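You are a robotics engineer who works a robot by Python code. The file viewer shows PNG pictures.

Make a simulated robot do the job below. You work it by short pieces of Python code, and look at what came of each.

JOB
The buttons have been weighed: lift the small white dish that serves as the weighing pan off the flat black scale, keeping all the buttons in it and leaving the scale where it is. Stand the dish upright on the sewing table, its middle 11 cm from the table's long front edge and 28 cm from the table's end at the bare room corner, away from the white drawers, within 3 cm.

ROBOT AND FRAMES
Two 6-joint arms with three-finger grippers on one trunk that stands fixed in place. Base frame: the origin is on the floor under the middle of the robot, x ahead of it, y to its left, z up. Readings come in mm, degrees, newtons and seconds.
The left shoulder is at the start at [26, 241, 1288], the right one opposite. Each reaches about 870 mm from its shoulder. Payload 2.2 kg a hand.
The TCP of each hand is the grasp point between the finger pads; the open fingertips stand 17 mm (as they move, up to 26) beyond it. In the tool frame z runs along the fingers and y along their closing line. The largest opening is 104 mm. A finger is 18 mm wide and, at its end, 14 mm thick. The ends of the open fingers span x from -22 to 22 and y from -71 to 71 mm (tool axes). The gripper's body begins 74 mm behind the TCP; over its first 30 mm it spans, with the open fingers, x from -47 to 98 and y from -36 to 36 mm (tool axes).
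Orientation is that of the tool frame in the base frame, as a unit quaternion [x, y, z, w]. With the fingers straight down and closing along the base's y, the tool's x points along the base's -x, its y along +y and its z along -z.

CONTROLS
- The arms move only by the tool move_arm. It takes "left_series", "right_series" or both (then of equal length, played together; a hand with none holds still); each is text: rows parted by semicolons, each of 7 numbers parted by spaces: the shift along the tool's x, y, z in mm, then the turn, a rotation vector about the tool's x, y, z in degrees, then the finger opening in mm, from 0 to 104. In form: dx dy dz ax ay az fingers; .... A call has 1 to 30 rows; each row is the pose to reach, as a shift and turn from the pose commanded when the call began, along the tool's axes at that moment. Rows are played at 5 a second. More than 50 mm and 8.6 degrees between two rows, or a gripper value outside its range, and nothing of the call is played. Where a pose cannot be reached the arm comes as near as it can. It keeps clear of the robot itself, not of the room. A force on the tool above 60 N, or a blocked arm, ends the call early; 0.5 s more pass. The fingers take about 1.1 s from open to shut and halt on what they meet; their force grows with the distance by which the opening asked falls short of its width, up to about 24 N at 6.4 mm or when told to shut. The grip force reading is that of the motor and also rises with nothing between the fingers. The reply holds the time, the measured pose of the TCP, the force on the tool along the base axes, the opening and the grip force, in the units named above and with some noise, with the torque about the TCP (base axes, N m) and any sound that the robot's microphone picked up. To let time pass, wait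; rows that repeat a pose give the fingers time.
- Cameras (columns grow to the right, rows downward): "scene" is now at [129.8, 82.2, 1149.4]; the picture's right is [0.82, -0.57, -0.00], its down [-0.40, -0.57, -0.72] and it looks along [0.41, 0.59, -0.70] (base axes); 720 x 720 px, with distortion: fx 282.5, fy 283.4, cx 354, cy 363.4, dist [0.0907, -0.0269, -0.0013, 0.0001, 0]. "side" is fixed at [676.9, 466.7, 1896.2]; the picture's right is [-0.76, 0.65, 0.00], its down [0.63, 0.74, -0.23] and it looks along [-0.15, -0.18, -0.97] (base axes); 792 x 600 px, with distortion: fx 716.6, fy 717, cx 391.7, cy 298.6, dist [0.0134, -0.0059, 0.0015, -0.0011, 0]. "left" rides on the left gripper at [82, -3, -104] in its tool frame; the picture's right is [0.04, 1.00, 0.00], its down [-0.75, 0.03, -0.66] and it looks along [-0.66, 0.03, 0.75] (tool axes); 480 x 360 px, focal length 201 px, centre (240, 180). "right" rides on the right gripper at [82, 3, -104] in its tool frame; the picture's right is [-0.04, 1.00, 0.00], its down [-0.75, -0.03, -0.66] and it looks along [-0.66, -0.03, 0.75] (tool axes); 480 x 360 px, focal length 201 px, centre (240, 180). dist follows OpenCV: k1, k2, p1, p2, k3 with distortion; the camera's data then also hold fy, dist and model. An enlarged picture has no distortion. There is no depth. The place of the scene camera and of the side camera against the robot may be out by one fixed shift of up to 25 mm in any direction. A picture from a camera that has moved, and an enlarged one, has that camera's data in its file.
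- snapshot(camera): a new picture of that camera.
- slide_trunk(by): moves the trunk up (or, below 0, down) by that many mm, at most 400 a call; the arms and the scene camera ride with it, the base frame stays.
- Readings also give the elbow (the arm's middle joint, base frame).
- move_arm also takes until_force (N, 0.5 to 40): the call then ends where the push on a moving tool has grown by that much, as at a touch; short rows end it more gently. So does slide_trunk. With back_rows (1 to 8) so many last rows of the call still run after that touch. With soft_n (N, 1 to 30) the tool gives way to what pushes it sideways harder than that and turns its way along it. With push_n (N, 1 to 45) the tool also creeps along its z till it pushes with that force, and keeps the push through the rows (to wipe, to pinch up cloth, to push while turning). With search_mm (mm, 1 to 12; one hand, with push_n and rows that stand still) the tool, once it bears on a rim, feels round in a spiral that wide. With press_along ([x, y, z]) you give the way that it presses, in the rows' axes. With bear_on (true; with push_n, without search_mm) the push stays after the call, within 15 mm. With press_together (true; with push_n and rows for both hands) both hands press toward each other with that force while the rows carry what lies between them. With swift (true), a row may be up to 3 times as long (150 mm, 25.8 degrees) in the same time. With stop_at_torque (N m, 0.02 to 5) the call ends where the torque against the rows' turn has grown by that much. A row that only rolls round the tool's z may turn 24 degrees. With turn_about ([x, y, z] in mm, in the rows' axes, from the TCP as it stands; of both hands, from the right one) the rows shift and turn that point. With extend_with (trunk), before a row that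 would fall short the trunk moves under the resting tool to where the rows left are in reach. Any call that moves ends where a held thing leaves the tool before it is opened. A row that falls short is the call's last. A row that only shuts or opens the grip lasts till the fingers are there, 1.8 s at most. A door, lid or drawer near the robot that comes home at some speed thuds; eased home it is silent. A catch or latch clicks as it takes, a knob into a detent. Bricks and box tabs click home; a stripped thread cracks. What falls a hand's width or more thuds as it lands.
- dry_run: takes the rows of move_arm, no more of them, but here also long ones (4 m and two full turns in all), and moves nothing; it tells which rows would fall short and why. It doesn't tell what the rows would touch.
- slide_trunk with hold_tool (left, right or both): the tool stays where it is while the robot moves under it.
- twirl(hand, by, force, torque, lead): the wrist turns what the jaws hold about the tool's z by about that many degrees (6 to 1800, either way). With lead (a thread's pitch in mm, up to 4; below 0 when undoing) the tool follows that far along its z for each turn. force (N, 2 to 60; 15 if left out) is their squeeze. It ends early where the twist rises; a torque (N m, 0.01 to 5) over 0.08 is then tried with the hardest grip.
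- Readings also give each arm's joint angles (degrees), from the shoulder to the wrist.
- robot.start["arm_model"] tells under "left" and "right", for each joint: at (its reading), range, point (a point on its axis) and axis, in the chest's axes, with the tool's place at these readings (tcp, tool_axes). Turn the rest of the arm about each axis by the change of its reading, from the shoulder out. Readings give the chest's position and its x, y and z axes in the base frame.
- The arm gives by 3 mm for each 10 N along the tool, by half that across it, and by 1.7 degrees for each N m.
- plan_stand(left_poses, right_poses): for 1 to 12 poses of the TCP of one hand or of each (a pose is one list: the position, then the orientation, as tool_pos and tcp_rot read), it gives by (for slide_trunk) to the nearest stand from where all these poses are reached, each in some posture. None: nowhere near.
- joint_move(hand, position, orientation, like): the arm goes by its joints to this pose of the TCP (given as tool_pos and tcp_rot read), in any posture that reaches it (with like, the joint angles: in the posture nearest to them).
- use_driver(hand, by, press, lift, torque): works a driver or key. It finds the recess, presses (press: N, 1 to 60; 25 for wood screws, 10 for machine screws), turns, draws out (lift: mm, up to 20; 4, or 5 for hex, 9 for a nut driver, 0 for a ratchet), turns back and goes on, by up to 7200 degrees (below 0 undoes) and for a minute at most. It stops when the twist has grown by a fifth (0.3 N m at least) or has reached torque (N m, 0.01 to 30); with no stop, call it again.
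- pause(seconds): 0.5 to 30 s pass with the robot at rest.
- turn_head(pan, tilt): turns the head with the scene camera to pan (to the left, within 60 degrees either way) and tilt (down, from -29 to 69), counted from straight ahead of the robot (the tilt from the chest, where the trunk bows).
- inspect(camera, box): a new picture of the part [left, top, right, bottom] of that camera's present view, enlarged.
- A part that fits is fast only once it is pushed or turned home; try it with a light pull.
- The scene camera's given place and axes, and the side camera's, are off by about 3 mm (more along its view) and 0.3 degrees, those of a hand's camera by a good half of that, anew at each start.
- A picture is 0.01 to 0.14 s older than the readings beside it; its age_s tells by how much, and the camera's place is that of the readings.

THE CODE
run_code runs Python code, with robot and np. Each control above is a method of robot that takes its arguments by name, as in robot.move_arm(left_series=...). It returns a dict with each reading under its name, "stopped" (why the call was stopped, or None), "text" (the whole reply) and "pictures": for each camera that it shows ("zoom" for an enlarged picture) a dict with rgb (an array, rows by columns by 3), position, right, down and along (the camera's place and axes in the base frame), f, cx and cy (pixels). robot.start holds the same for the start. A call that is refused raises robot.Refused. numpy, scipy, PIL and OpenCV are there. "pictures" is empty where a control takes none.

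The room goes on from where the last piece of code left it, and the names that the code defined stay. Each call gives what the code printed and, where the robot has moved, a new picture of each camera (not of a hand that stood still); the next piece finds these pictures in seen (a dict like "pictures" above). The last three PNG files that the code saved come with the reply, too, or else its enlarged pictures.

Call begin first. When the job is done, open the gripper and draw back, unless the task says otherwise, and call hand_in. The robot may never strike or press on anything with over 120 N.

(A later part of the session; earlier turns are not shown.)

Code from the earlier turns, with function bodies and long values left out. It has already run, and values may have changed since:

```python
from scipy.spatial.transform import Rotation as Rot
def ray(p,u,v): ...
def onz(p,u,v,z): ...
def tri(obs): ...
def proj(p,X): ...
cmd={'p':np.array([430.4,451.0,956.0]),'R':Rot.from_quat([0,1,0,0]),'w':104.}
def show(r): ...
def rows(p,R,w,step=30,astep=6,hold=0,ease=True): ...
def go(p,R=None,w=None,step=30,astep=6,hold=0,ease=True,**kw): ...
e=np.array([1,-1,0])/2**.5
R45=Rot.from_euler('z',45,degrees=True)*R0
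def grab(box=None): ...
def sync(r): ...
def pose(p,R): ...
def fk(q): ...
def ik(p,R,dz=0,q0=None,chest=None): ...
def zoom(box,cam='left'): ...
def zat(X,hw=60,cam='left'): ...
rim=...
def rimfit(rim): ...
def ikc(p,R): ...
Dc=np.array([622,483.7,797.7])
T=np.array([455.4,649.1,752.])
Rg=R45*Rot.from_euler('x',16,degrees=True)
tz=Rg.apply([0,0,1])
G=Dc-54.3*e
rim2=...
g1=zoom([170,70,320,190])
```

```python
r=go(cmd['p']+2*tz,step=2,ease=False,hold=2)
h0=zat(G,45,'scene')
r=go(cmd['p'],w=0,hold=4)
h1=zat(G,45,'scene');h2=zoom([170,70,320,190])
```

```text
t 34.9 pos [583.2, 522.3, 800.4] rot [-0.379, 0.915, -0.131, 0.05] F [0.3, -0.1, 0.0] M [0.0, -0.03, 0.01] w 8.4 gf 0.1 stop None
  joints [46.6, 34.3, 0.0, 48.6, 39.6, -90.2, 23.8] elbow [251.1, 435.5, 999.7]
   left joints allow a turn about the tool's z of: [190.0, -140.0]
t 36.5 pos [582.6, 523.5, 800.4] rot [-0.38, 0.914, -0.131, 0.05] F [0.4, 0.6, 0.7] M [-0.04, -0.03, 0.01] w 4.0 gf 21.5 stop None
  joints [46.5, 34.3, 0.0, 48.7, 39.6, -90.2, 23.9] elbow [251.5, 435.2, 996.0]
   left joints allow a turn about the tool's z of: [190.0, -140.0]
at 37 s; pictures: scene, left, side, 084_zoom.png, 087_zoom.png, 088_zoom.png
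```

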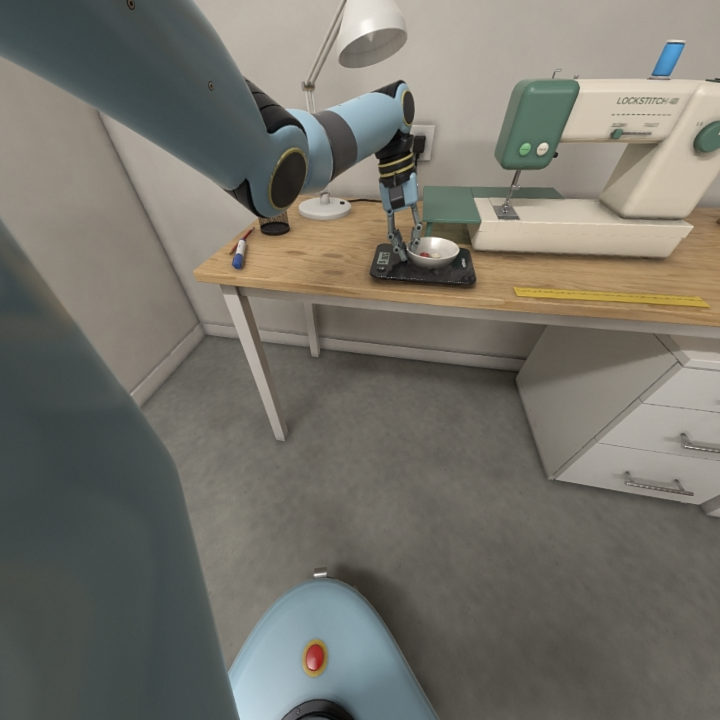

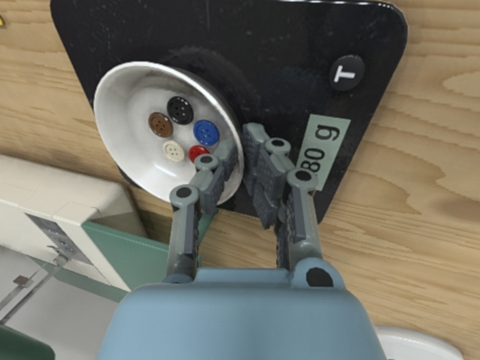

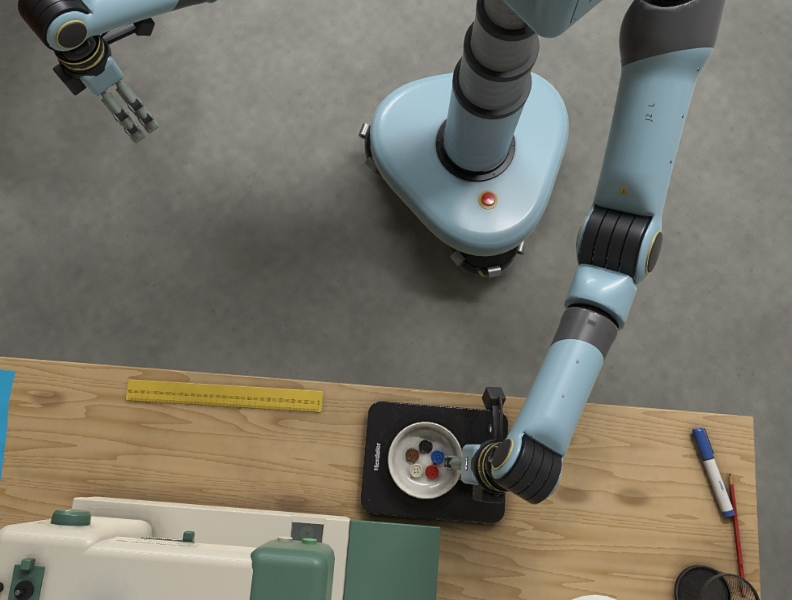

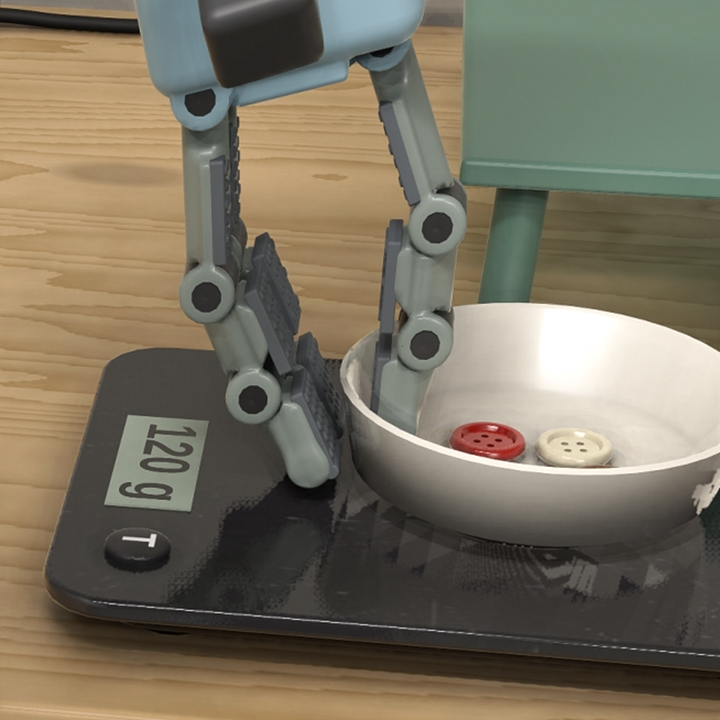

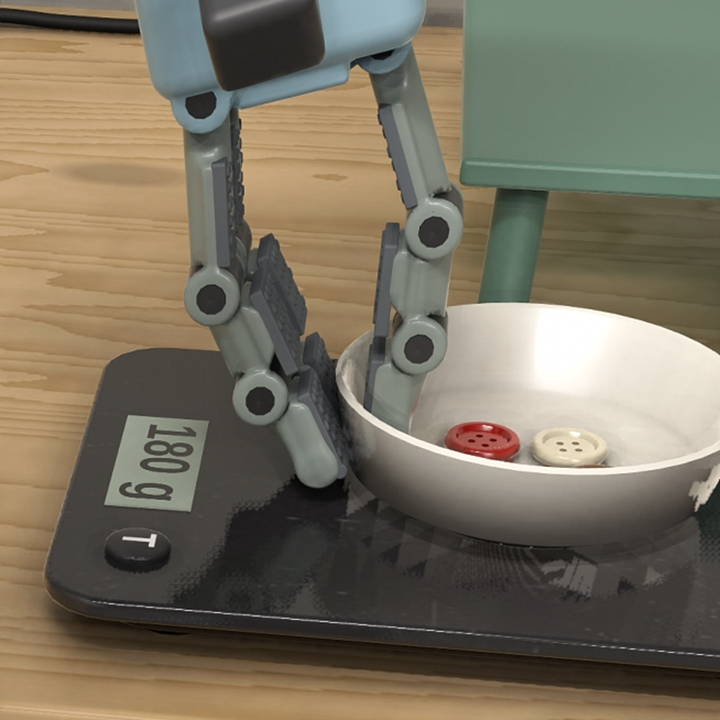

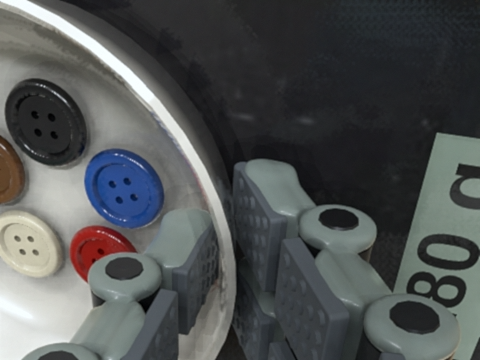

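```python
Pg=cmd['p'].copy()
r=go(Pg+[0,0,8],step=1.5,ease=False,hold=4)
h1=zoom([385,215,475,305],'scene');h2=zoom([70,40,290,205])
```

```text
t 38.6 pos [583.9, 522.2, 806.6] rot [-0.38, 0.915, -0.13, 0.049] F [1.2, 0.0, -1.3] M [-0.02, 0.02, 0.01] w 4.0 gf 22.1 stop None
  joints [46.9, 34.5, 0.0, 49.3, 39.5, -91.1, 24.2] elbow [251.3, 438.6, 998.4]
   left joints allow a turn about the tool's z of: [190.0, -140.0]
at 39 s; pictures: scene, left, side, 091_zoom.png, 092_zoom.png
```

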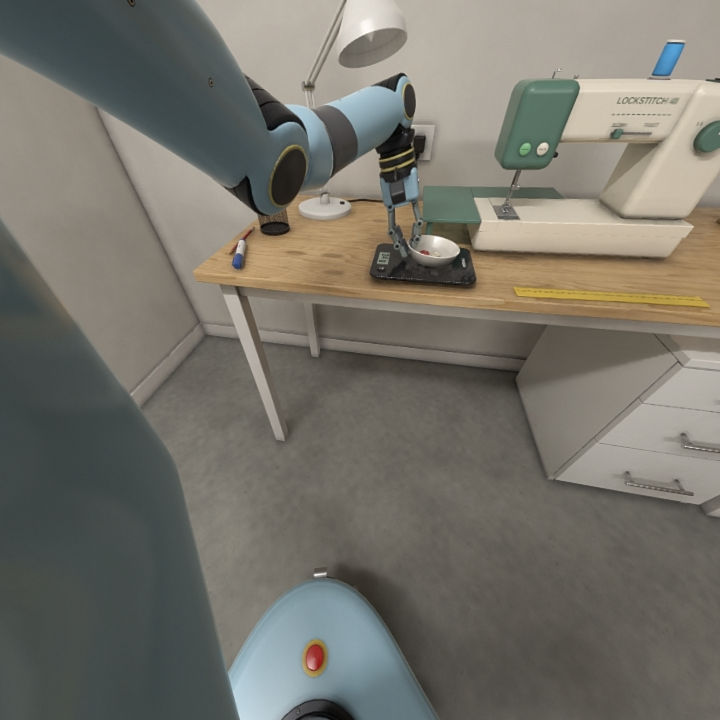

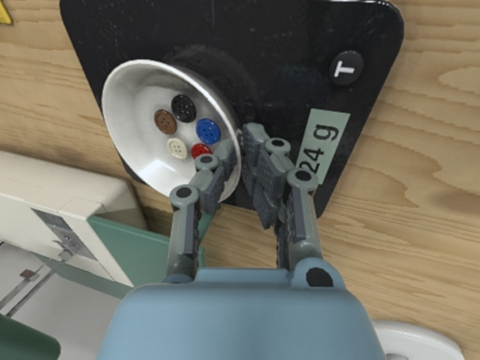

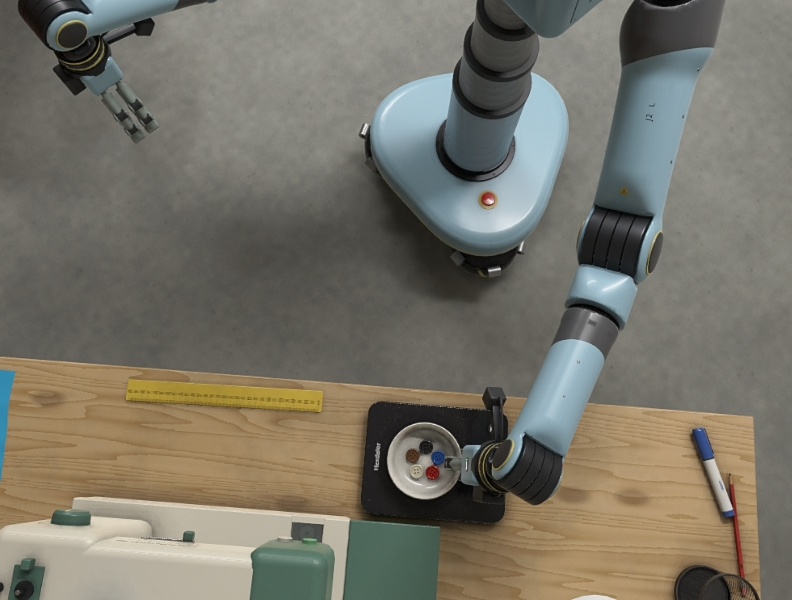

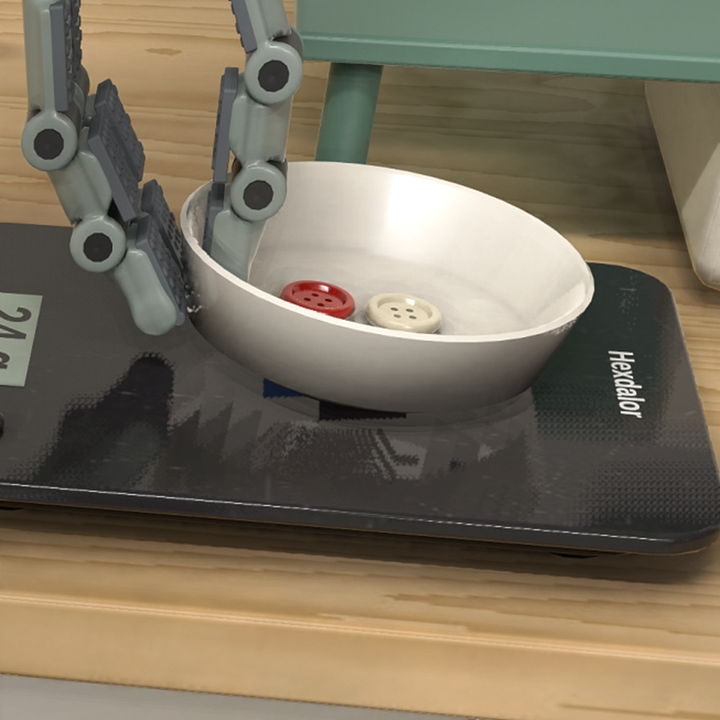

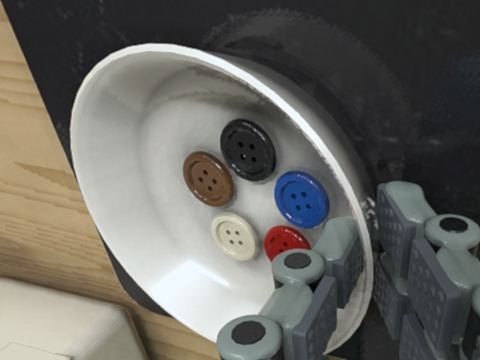

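```python
def tiltR(a): return R45*Rot.from_euler('x',a,degrees=True)
def tcp_for(pin,a): return pin-17*tiltR(a).apply([0,0,1])
pin0=Pg+17*tz
r=go(tcp_for(pin0+[0,0,10],23),tiltR(23),step=1.5,astep=1.2,hold=5)
h1=zoom([385,215,475,305],'scene');h2=zoom([70,40,290,205]);h3=zoom([370,400,530,520],'side')
```

```text
t 41.7 pos [581.3, 525.4, 808.6] rot [-0.375, 0.906, -0.184, 0.074] F [0.3, -1.4, -0.5] M [0.03, 0.03, 0.0] w 4.0 gf 21.6 stop None
  joints [43.4, 37.4, 0.0, 51.5, 49.3, -87.9, 23.4] elbow [234.7, 447.6, 996.6]
   left joints allow a turn about the tool's z of: [190.0, -140.0]
at 42 s; pictures: scene, left, side, 095_zoom.png, 096_zoom.png, 097_zoom.png
```

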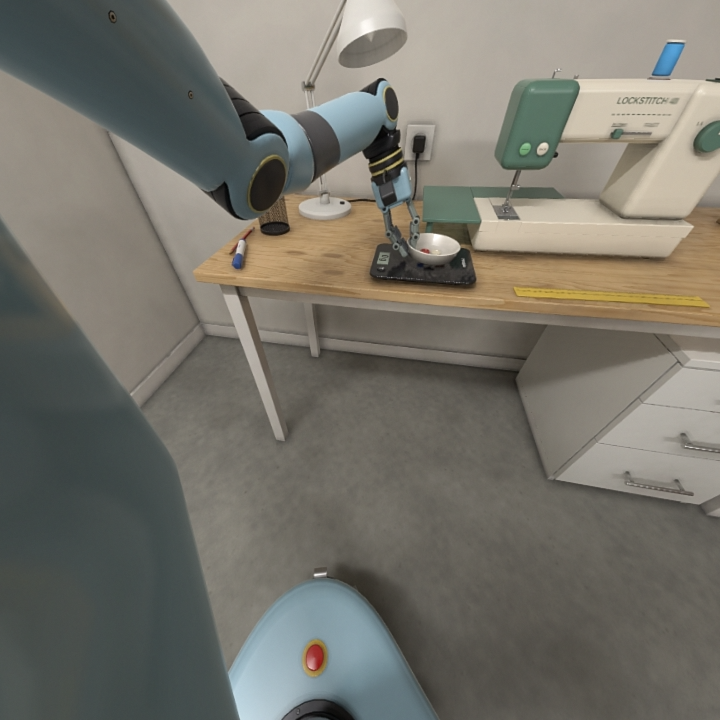

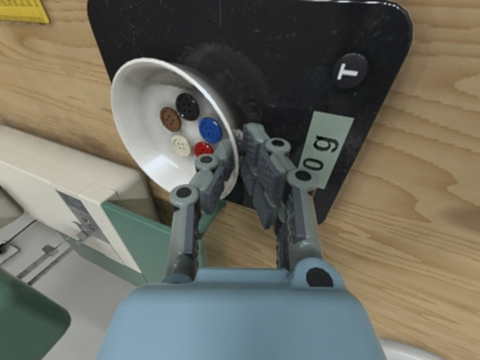

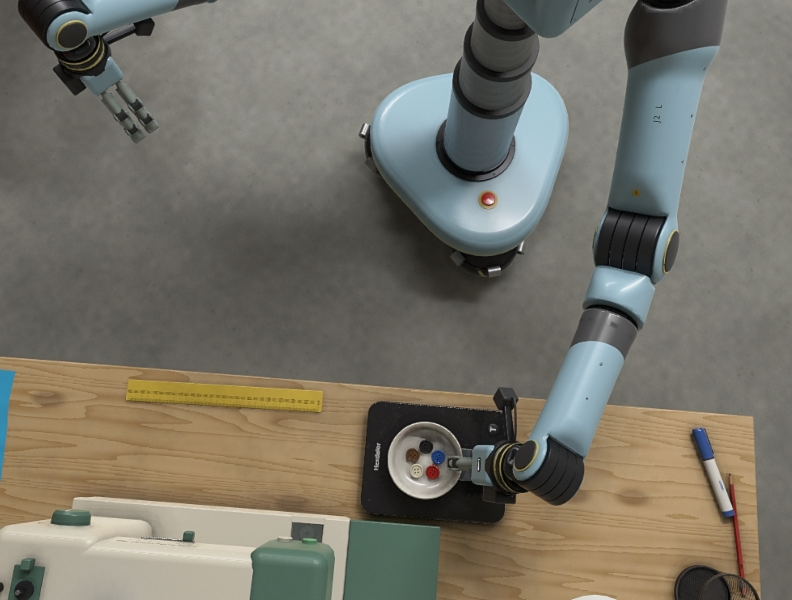

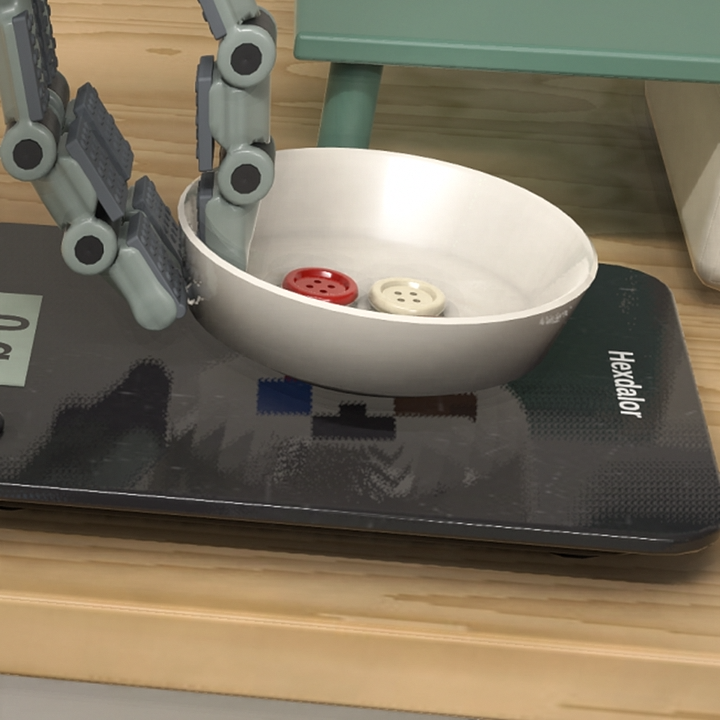

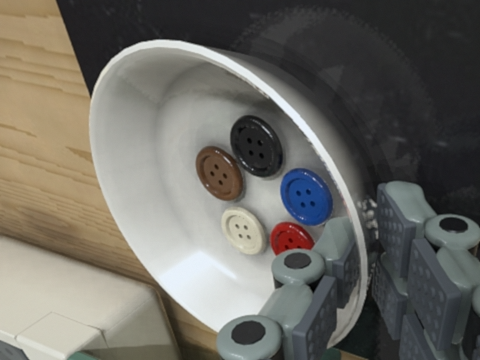

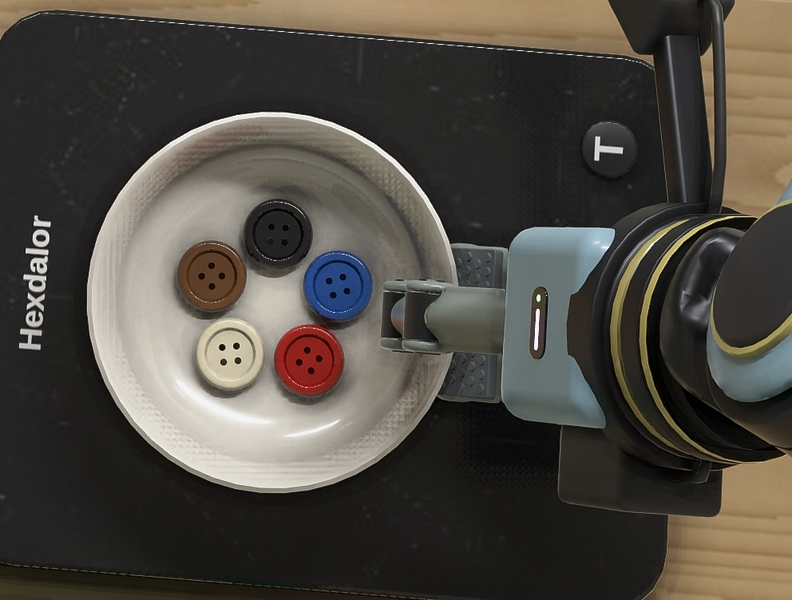

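```python
r=go(tcp_for(pin0+[0,0,25],26),tiltR(26),step=4,astep=1.2,hold=2)
k1=zoom([70,40,290,205])
r=robot.pause(seconds=1.5);show(r)
k2=zoom([70,40,290,205]);h1=zoom([385,205,475,295],'scene')
shift=T-Dc;shift[2]=0;print(shift)
for f_ in (0,.5,1): print(ikc(cmd['p']+f_*shift,cmd['R']))
print(ikc(cmd['p']+shift-[0,0,45],cmd['R']))
print(robot.dry_run(left_series=rows(cmd['p']+shift,cmd['R'],0,step=15))['text'])
```

```text
t 43.4 pos [580.4, 525.6, 823.0] rot [-0.373, 0.9, -0.21, 0.082] F [1.2, 0.2, -0.5] M [0.07, 0.02, -0.01] w 4.0 gf 21.8 stop None
  joints [42.4, 39.1, 0.0, 53.5, 54.0, -88.0, 24.0] elbow [226.6, 456.0, 996.8]
   left joints allow a turn about the tool's z of: [190.0, -140.0]
t 44.9 pos [580.4, 525.5, 822.8] rot [-0.373, 0.9, -0.21, 0.082] F [0.6, 0.9, -1.4] M [0.07, 0.09, -0.04] w 4.0 gf 22.4 stop None
  joints [42.4, 39.1, 0.0, 53.4, 54.0, -88.0, 24.0] elbow [226.6, 456.0, 996.8]
[-166.6  165.4    0. ]
(array([ 42.1,  39.1,   0. ,  54. ,  53.8, -87.7,  24.3]), 0.0, array([226.7, 457.6, 994.7]))
(array([ 29.8,  53. ,   0. ,  57. ,  70.6, -85.5,  19.1]), 0.0, array([ 155.8,  515.1, 1012.4]))
(array([ 19.9,  64.1,   0. ,  49.4,  85.9, -82.8,   6.6]), 0.0, array([ 108.7,  549.8, 1049.2]))
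(array([ 24. ,  59. ,   0. ,  41.5,  80.5, -81.1,   0.7]), 0.0, array([ 127.3,  535.3, 1029.3]))
every row is in reach
at 45 s; pictures: scene, left, side, 100_zoom.png, 102_zoom.png, 103_zoom.png
```

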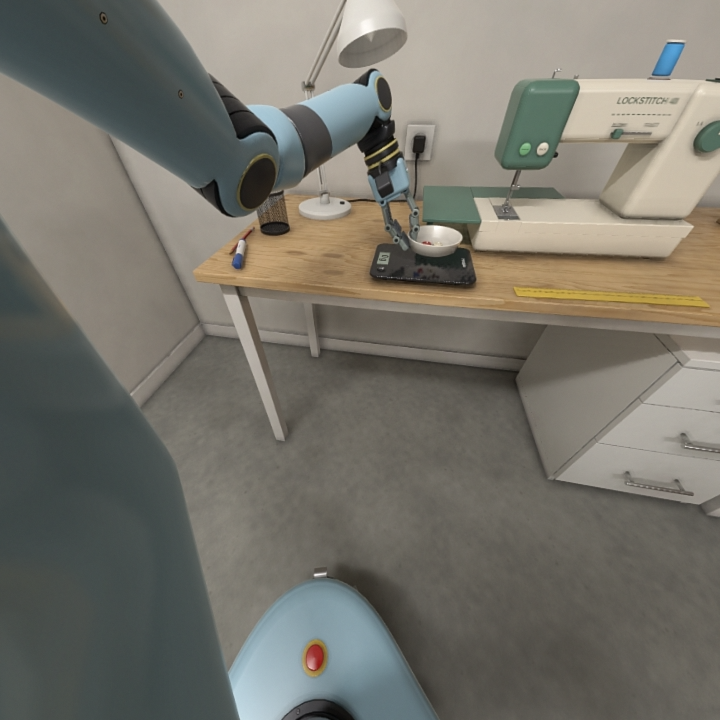

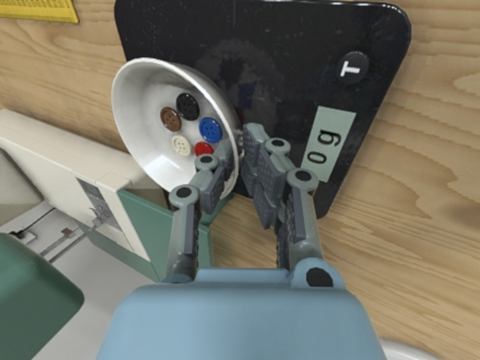

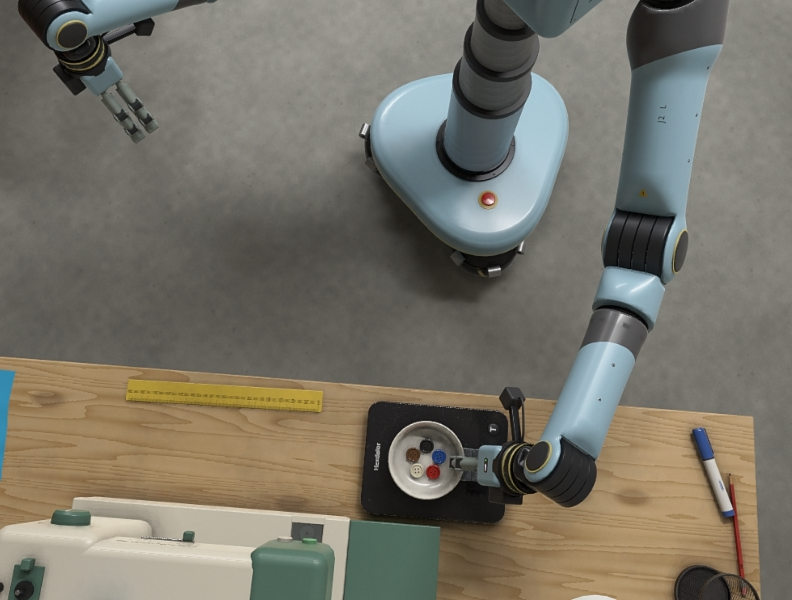

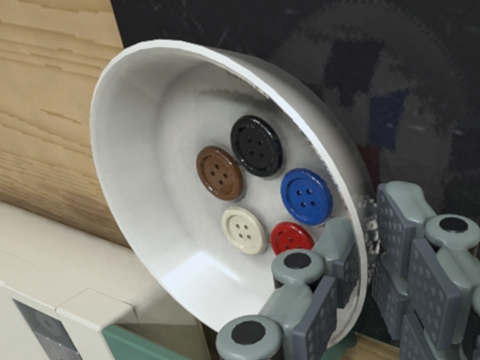

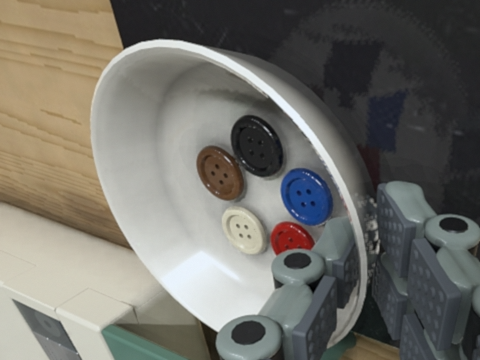

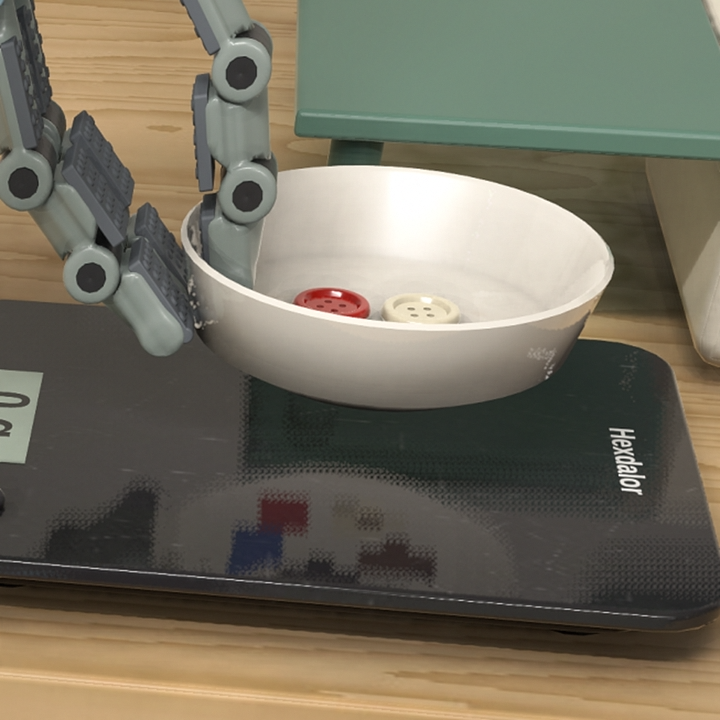

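```python
r=go(cmd['p']+shift,step=14,hold=2)
k2=zoom([70,40,290,205]);h3=zoom([490,390,790,600],'side');h1=zat(T+[0,0,40],50,'scene')
```

```text
t 50.8 pos [413.4, 690.8, 822.4] rot [-0.373, 0.9, -0.21, 0.082] F [0.3, 0.4, -2.0] M [0.01, 0.05, -0.03] w 4.0 gf 21.7 stop None
  joints [21.0, 63.7, 0.0, 48.3, 85.1, -83.7, 6.0] elbow [110.9, 547.7, 1046.7]
   left joints allow a turn about the tool's z of: [170.0, -160.0]
at 51 s; pictures: scene, left, side, 107_zoom.png, 108_zoom.png, 110_zoom.png
```

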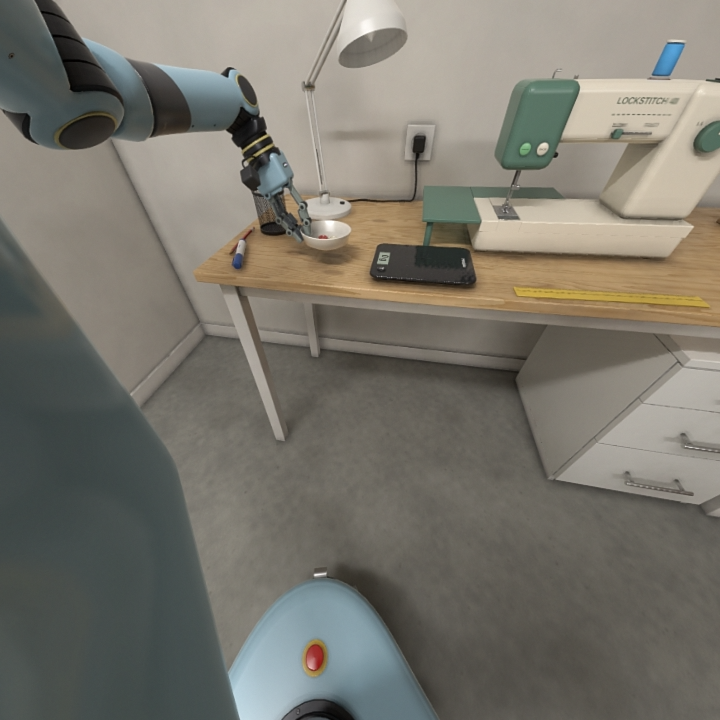

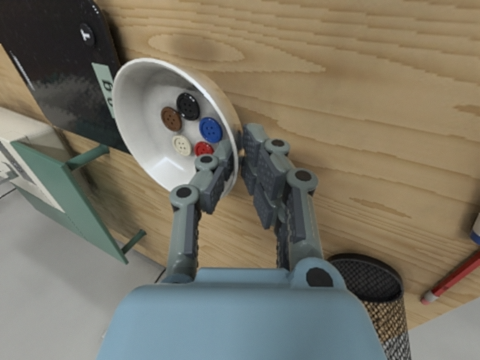

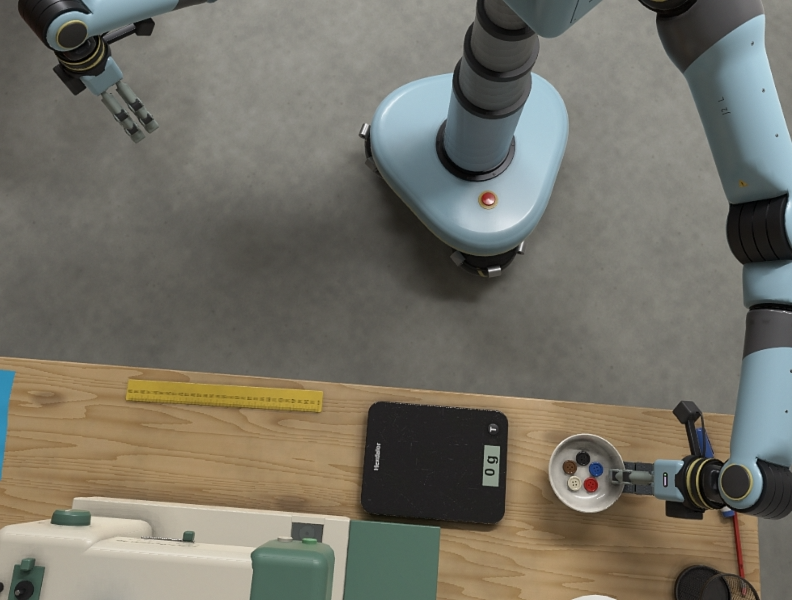

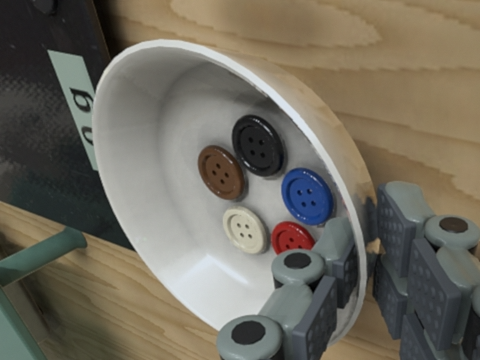

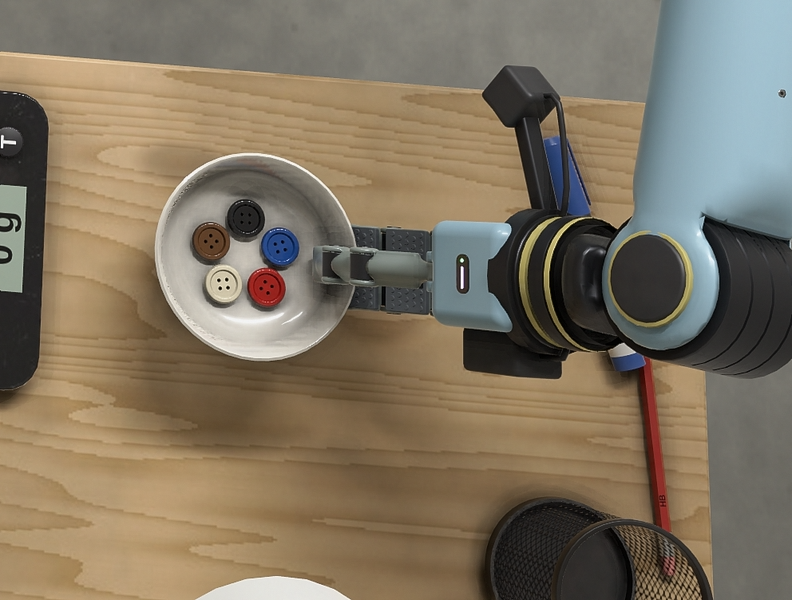

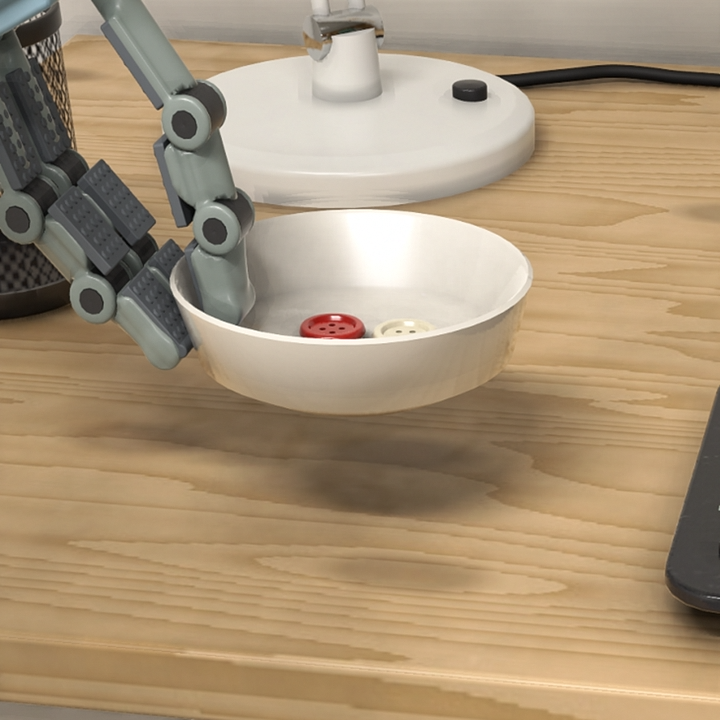

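```python
Pt=cmd['p'].copy()
r=go(Pt-[0,0,30],step=6,hold=3)
h0=zat(T+[0,0,20],50,'scene')
r=go(Pt-[0,0,48],step=0.9,ease=False,until_force=2.5)
r=robot.pause(seconds=0.8);show(r)
h1=zat(T+[0,0,20],50,'scene');k2=zoom([70,40,290,205])
```

```text
t 53.1 pos [414.6, 691.3, 791.3] rot [-0.373, 0.9, -0.21, 0.082] F [-0.2, 0.2, -1.6] M [0.07, 0.06, -0.04] w 4.0 gf 21.9 stop None
  joints [23.9, 60.2, 0.0, 42.8, 81.3, -82.5, 1.9] elbow [123.7, 540.2, 1034.9]
   left joints allow a turn about the tool's z of: [170.0, -170.0]
t 57.0 pos [414.6, 691.0, 780.8] rot [-0.373, 0.9, -0.21, 0.082] F [-0.4, 0.6, -0.6] M [0.03, 0.01, 0.01] w 4.0 gf 22.2 stop stopped in row 17 (left hand): the force on the tool changed by as much as was asked; the commanded pose now lies on the row's line, as far along as the tool got
  joints [25.0, 58.9, 0.0, 40.6, 80.1, -81.9, 0.4] elbow [128.7, 533.0, 1033.7]
   left joints allow a turn about the tool's z of: [170.0, -170.0]
   stopped in row 17 (left hand): the force on the tool changed by as much as was asked; the commanded pose now lies on the row's line, as far along as the tool got
t 57.8 pos [412.8, 690.4, 781.0] rot [-0.373, 0.9, -0.21, 0.082] F [-0.3, 0.1, -2.0] M [0.02, 0.04, 0.02] w 4.0 gf 21.7 stop None
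  joints [24.6, 59.0, 0.0, 41.0, 80.3, -81.9, 0.6] elbow [127.1, 534.6, 1029.9]
at 58 s; pictures: scene, left, side, 114_zoom.png, 118_zoom.png, 119_zoom.png
```

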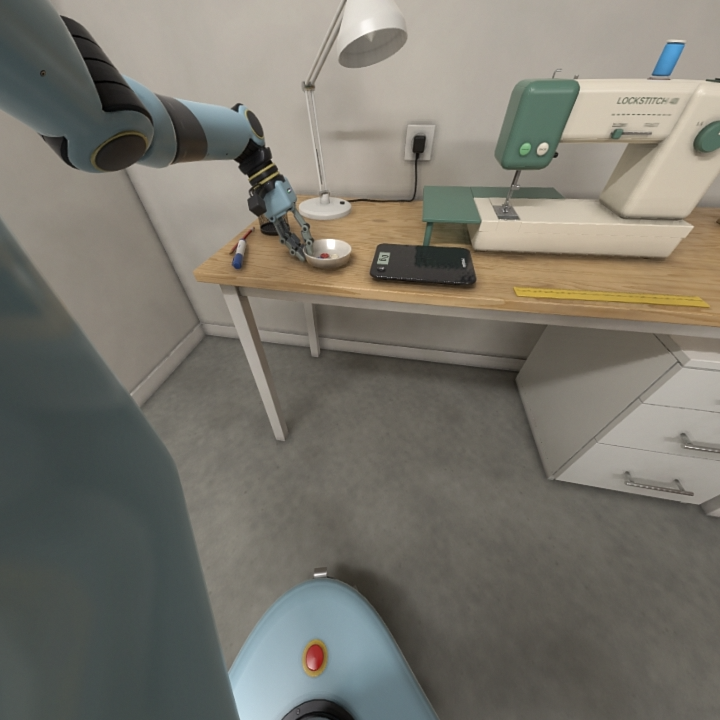

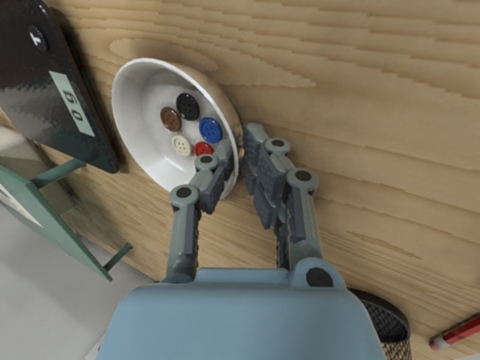

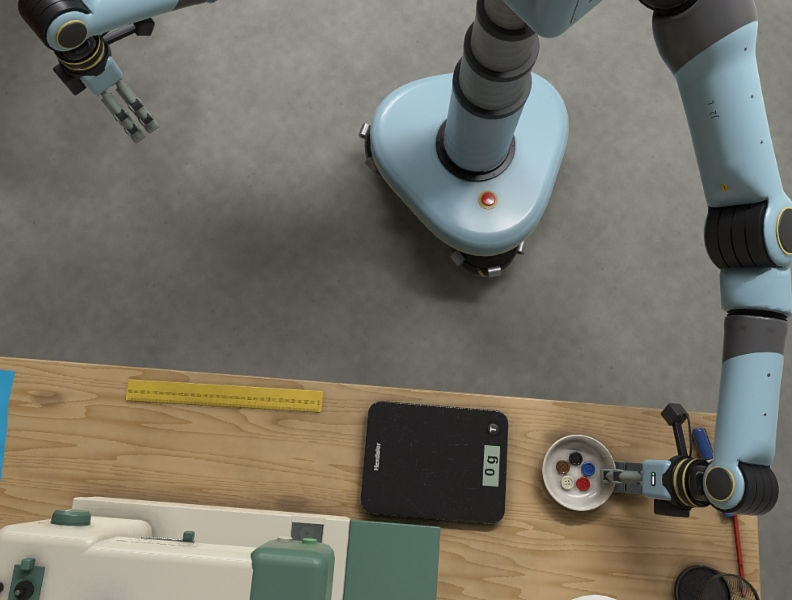

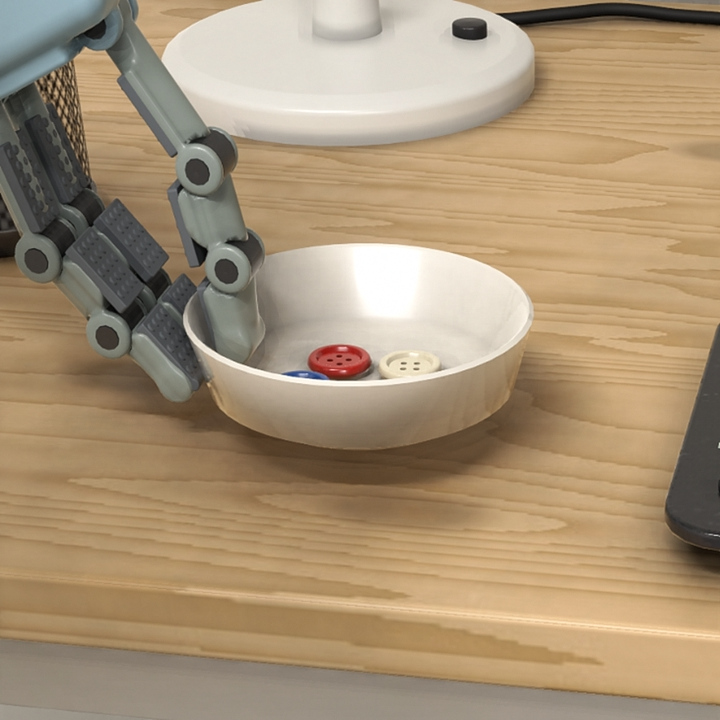

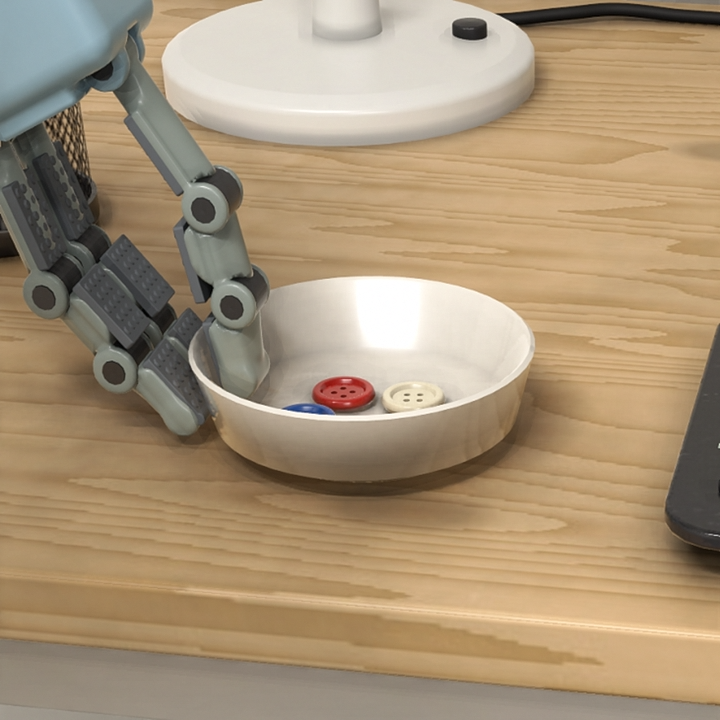

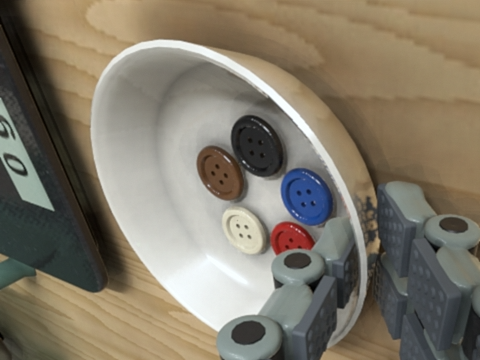

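```python
r=go(cmd['p']-[0,0,1.0],step=0.5,ease=False,hold=4)
r=robot.pause(seconds=0.8);show(r)
h0=zat(T+[0,0,20],50,'scene')
```

```text
t 59.1 pos [412.5, 690.3, 780.8] rot [-0.373, 0.9, -0.21, 0.083] F [-0.2, 0.6, 1.8] M [0.06, 0.01, 0.0] w 4.0 gf 21.5 stop None
  joints [24.4, 59.1, 0.0, 41.1, 80.5, -81.7, 0.6] elbow [129.7, 538.5, 1027.0]
   left joints allow a turn about the tool's z of: [170.0, -170.0]
t 59.9 pos [412.5, 690.2, 780.8] rot [-0.373, 0.9, -0.21, 0.083] F [0.0, 0.6, 0.8] M [0.0, -0.01, 0.0] w 4.0 gf 21.9 stop None
  joints [24.4, 59.1, 0.0, 41.1, 80.6, -81.7, 0.6] elbow [129.7, 538.5, 1027.0]
at 60 s; pictures: scene, side, 124_zoom.png
```

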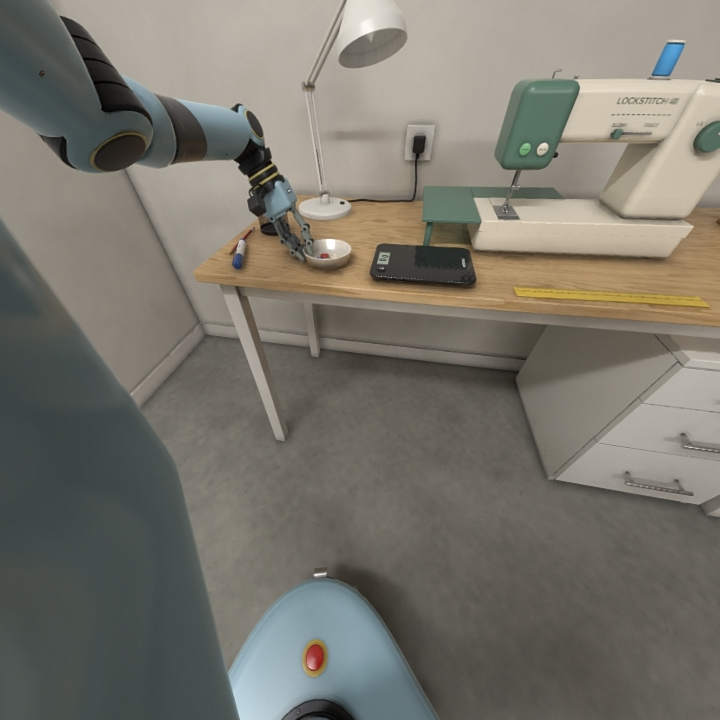

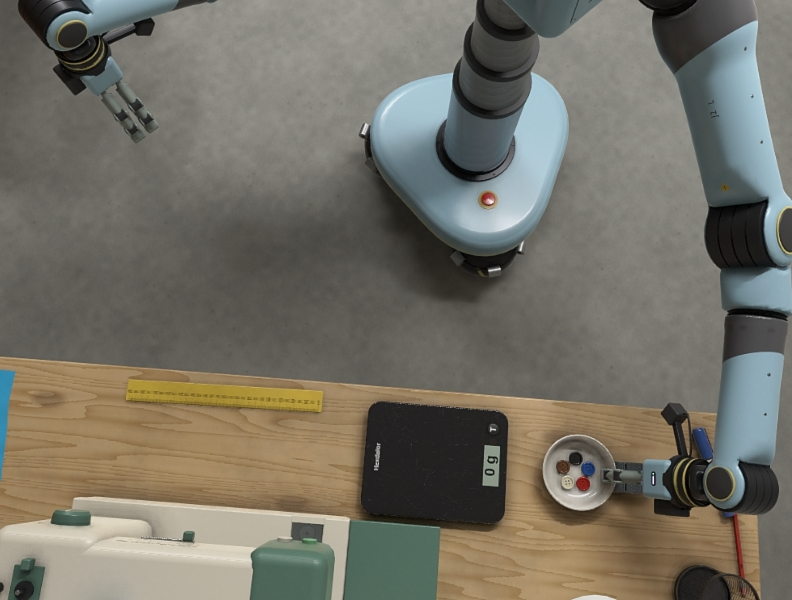

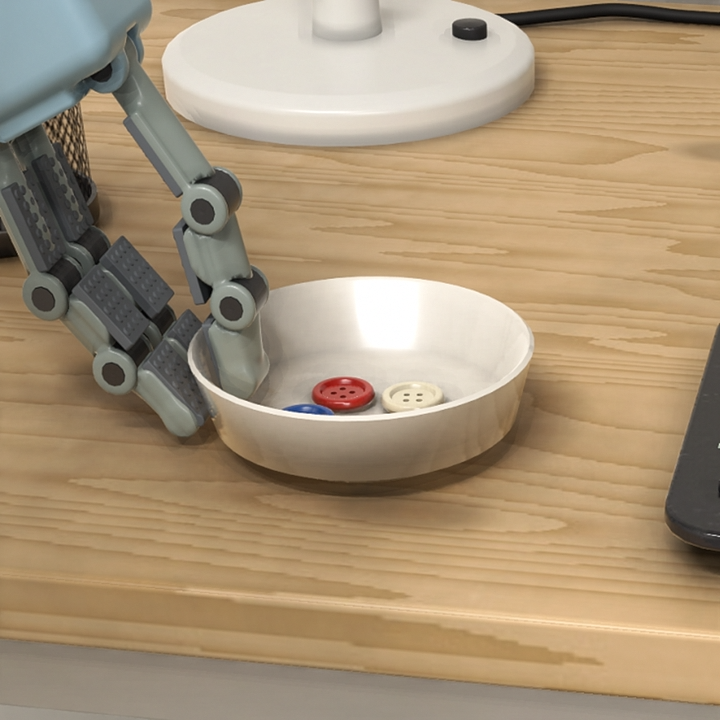

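```python
r=go(cmd['p'],w=8,hold=2)
r=go(cmd['p'],w=14,hold=2)
h0=zat(T+[0,0,20],50,'scene')
r=go(cmd['p']-35*tz,step=4,hold=1)
h1=zat(T+[0,0,20],50,'scene')
```

```text
t 60.7 pos [413.4, 690.6, 779.5] rot [-0.373, 0.9, -0.21, 0.082] F [0.2, 0.5, -0.5] M [0.0, -0.02, 0.01] w 8.0 gf 0.0 stop None
  joints [24.7, 58.9, 0.0, 40.7, 80.3, -81.8, 0.4] elbow [128.3, 534.6, 1029.6]
   left joints allow a turn about the tool's z of: [170.0, -170.0]
t 61.7 pos [413.5, 690.6, 780.0] rot [-0.373, 0.9, -0.21, 0.083] F [-0.1, 0.0, 0.5] M [0.07, -0.03, -0.02] w 13.6 gf 0.1 stop None
  joints [24.5, 59.0, 0.0, 40.9, 80.4, -81.7, 0.5] elbow [127.8, 533.5, 1032.3]
   left joints allow a turn about the tool's z of: [170.0, -170.0]
t 64.9 pos [407.7, 698.6, 813.1] rot [-0.373, 0.9, -0.21, 0.082] F [-0.4, 0.2, 0.1] M [0.0, 0.0, 0.01] w 14.1 gf 0.0 stop None
  joints [22.6, 62.7, 0.0, 44.5, 83.9, -83.7, 3.0] elbow [116.3, 545.9, 1048.5]
   left joints allow a turn about the tool's z of: [170.0, -170.0]
at 65 s; pictures: scene, left, side, 129_zoom.png, 132_zoom.png
```

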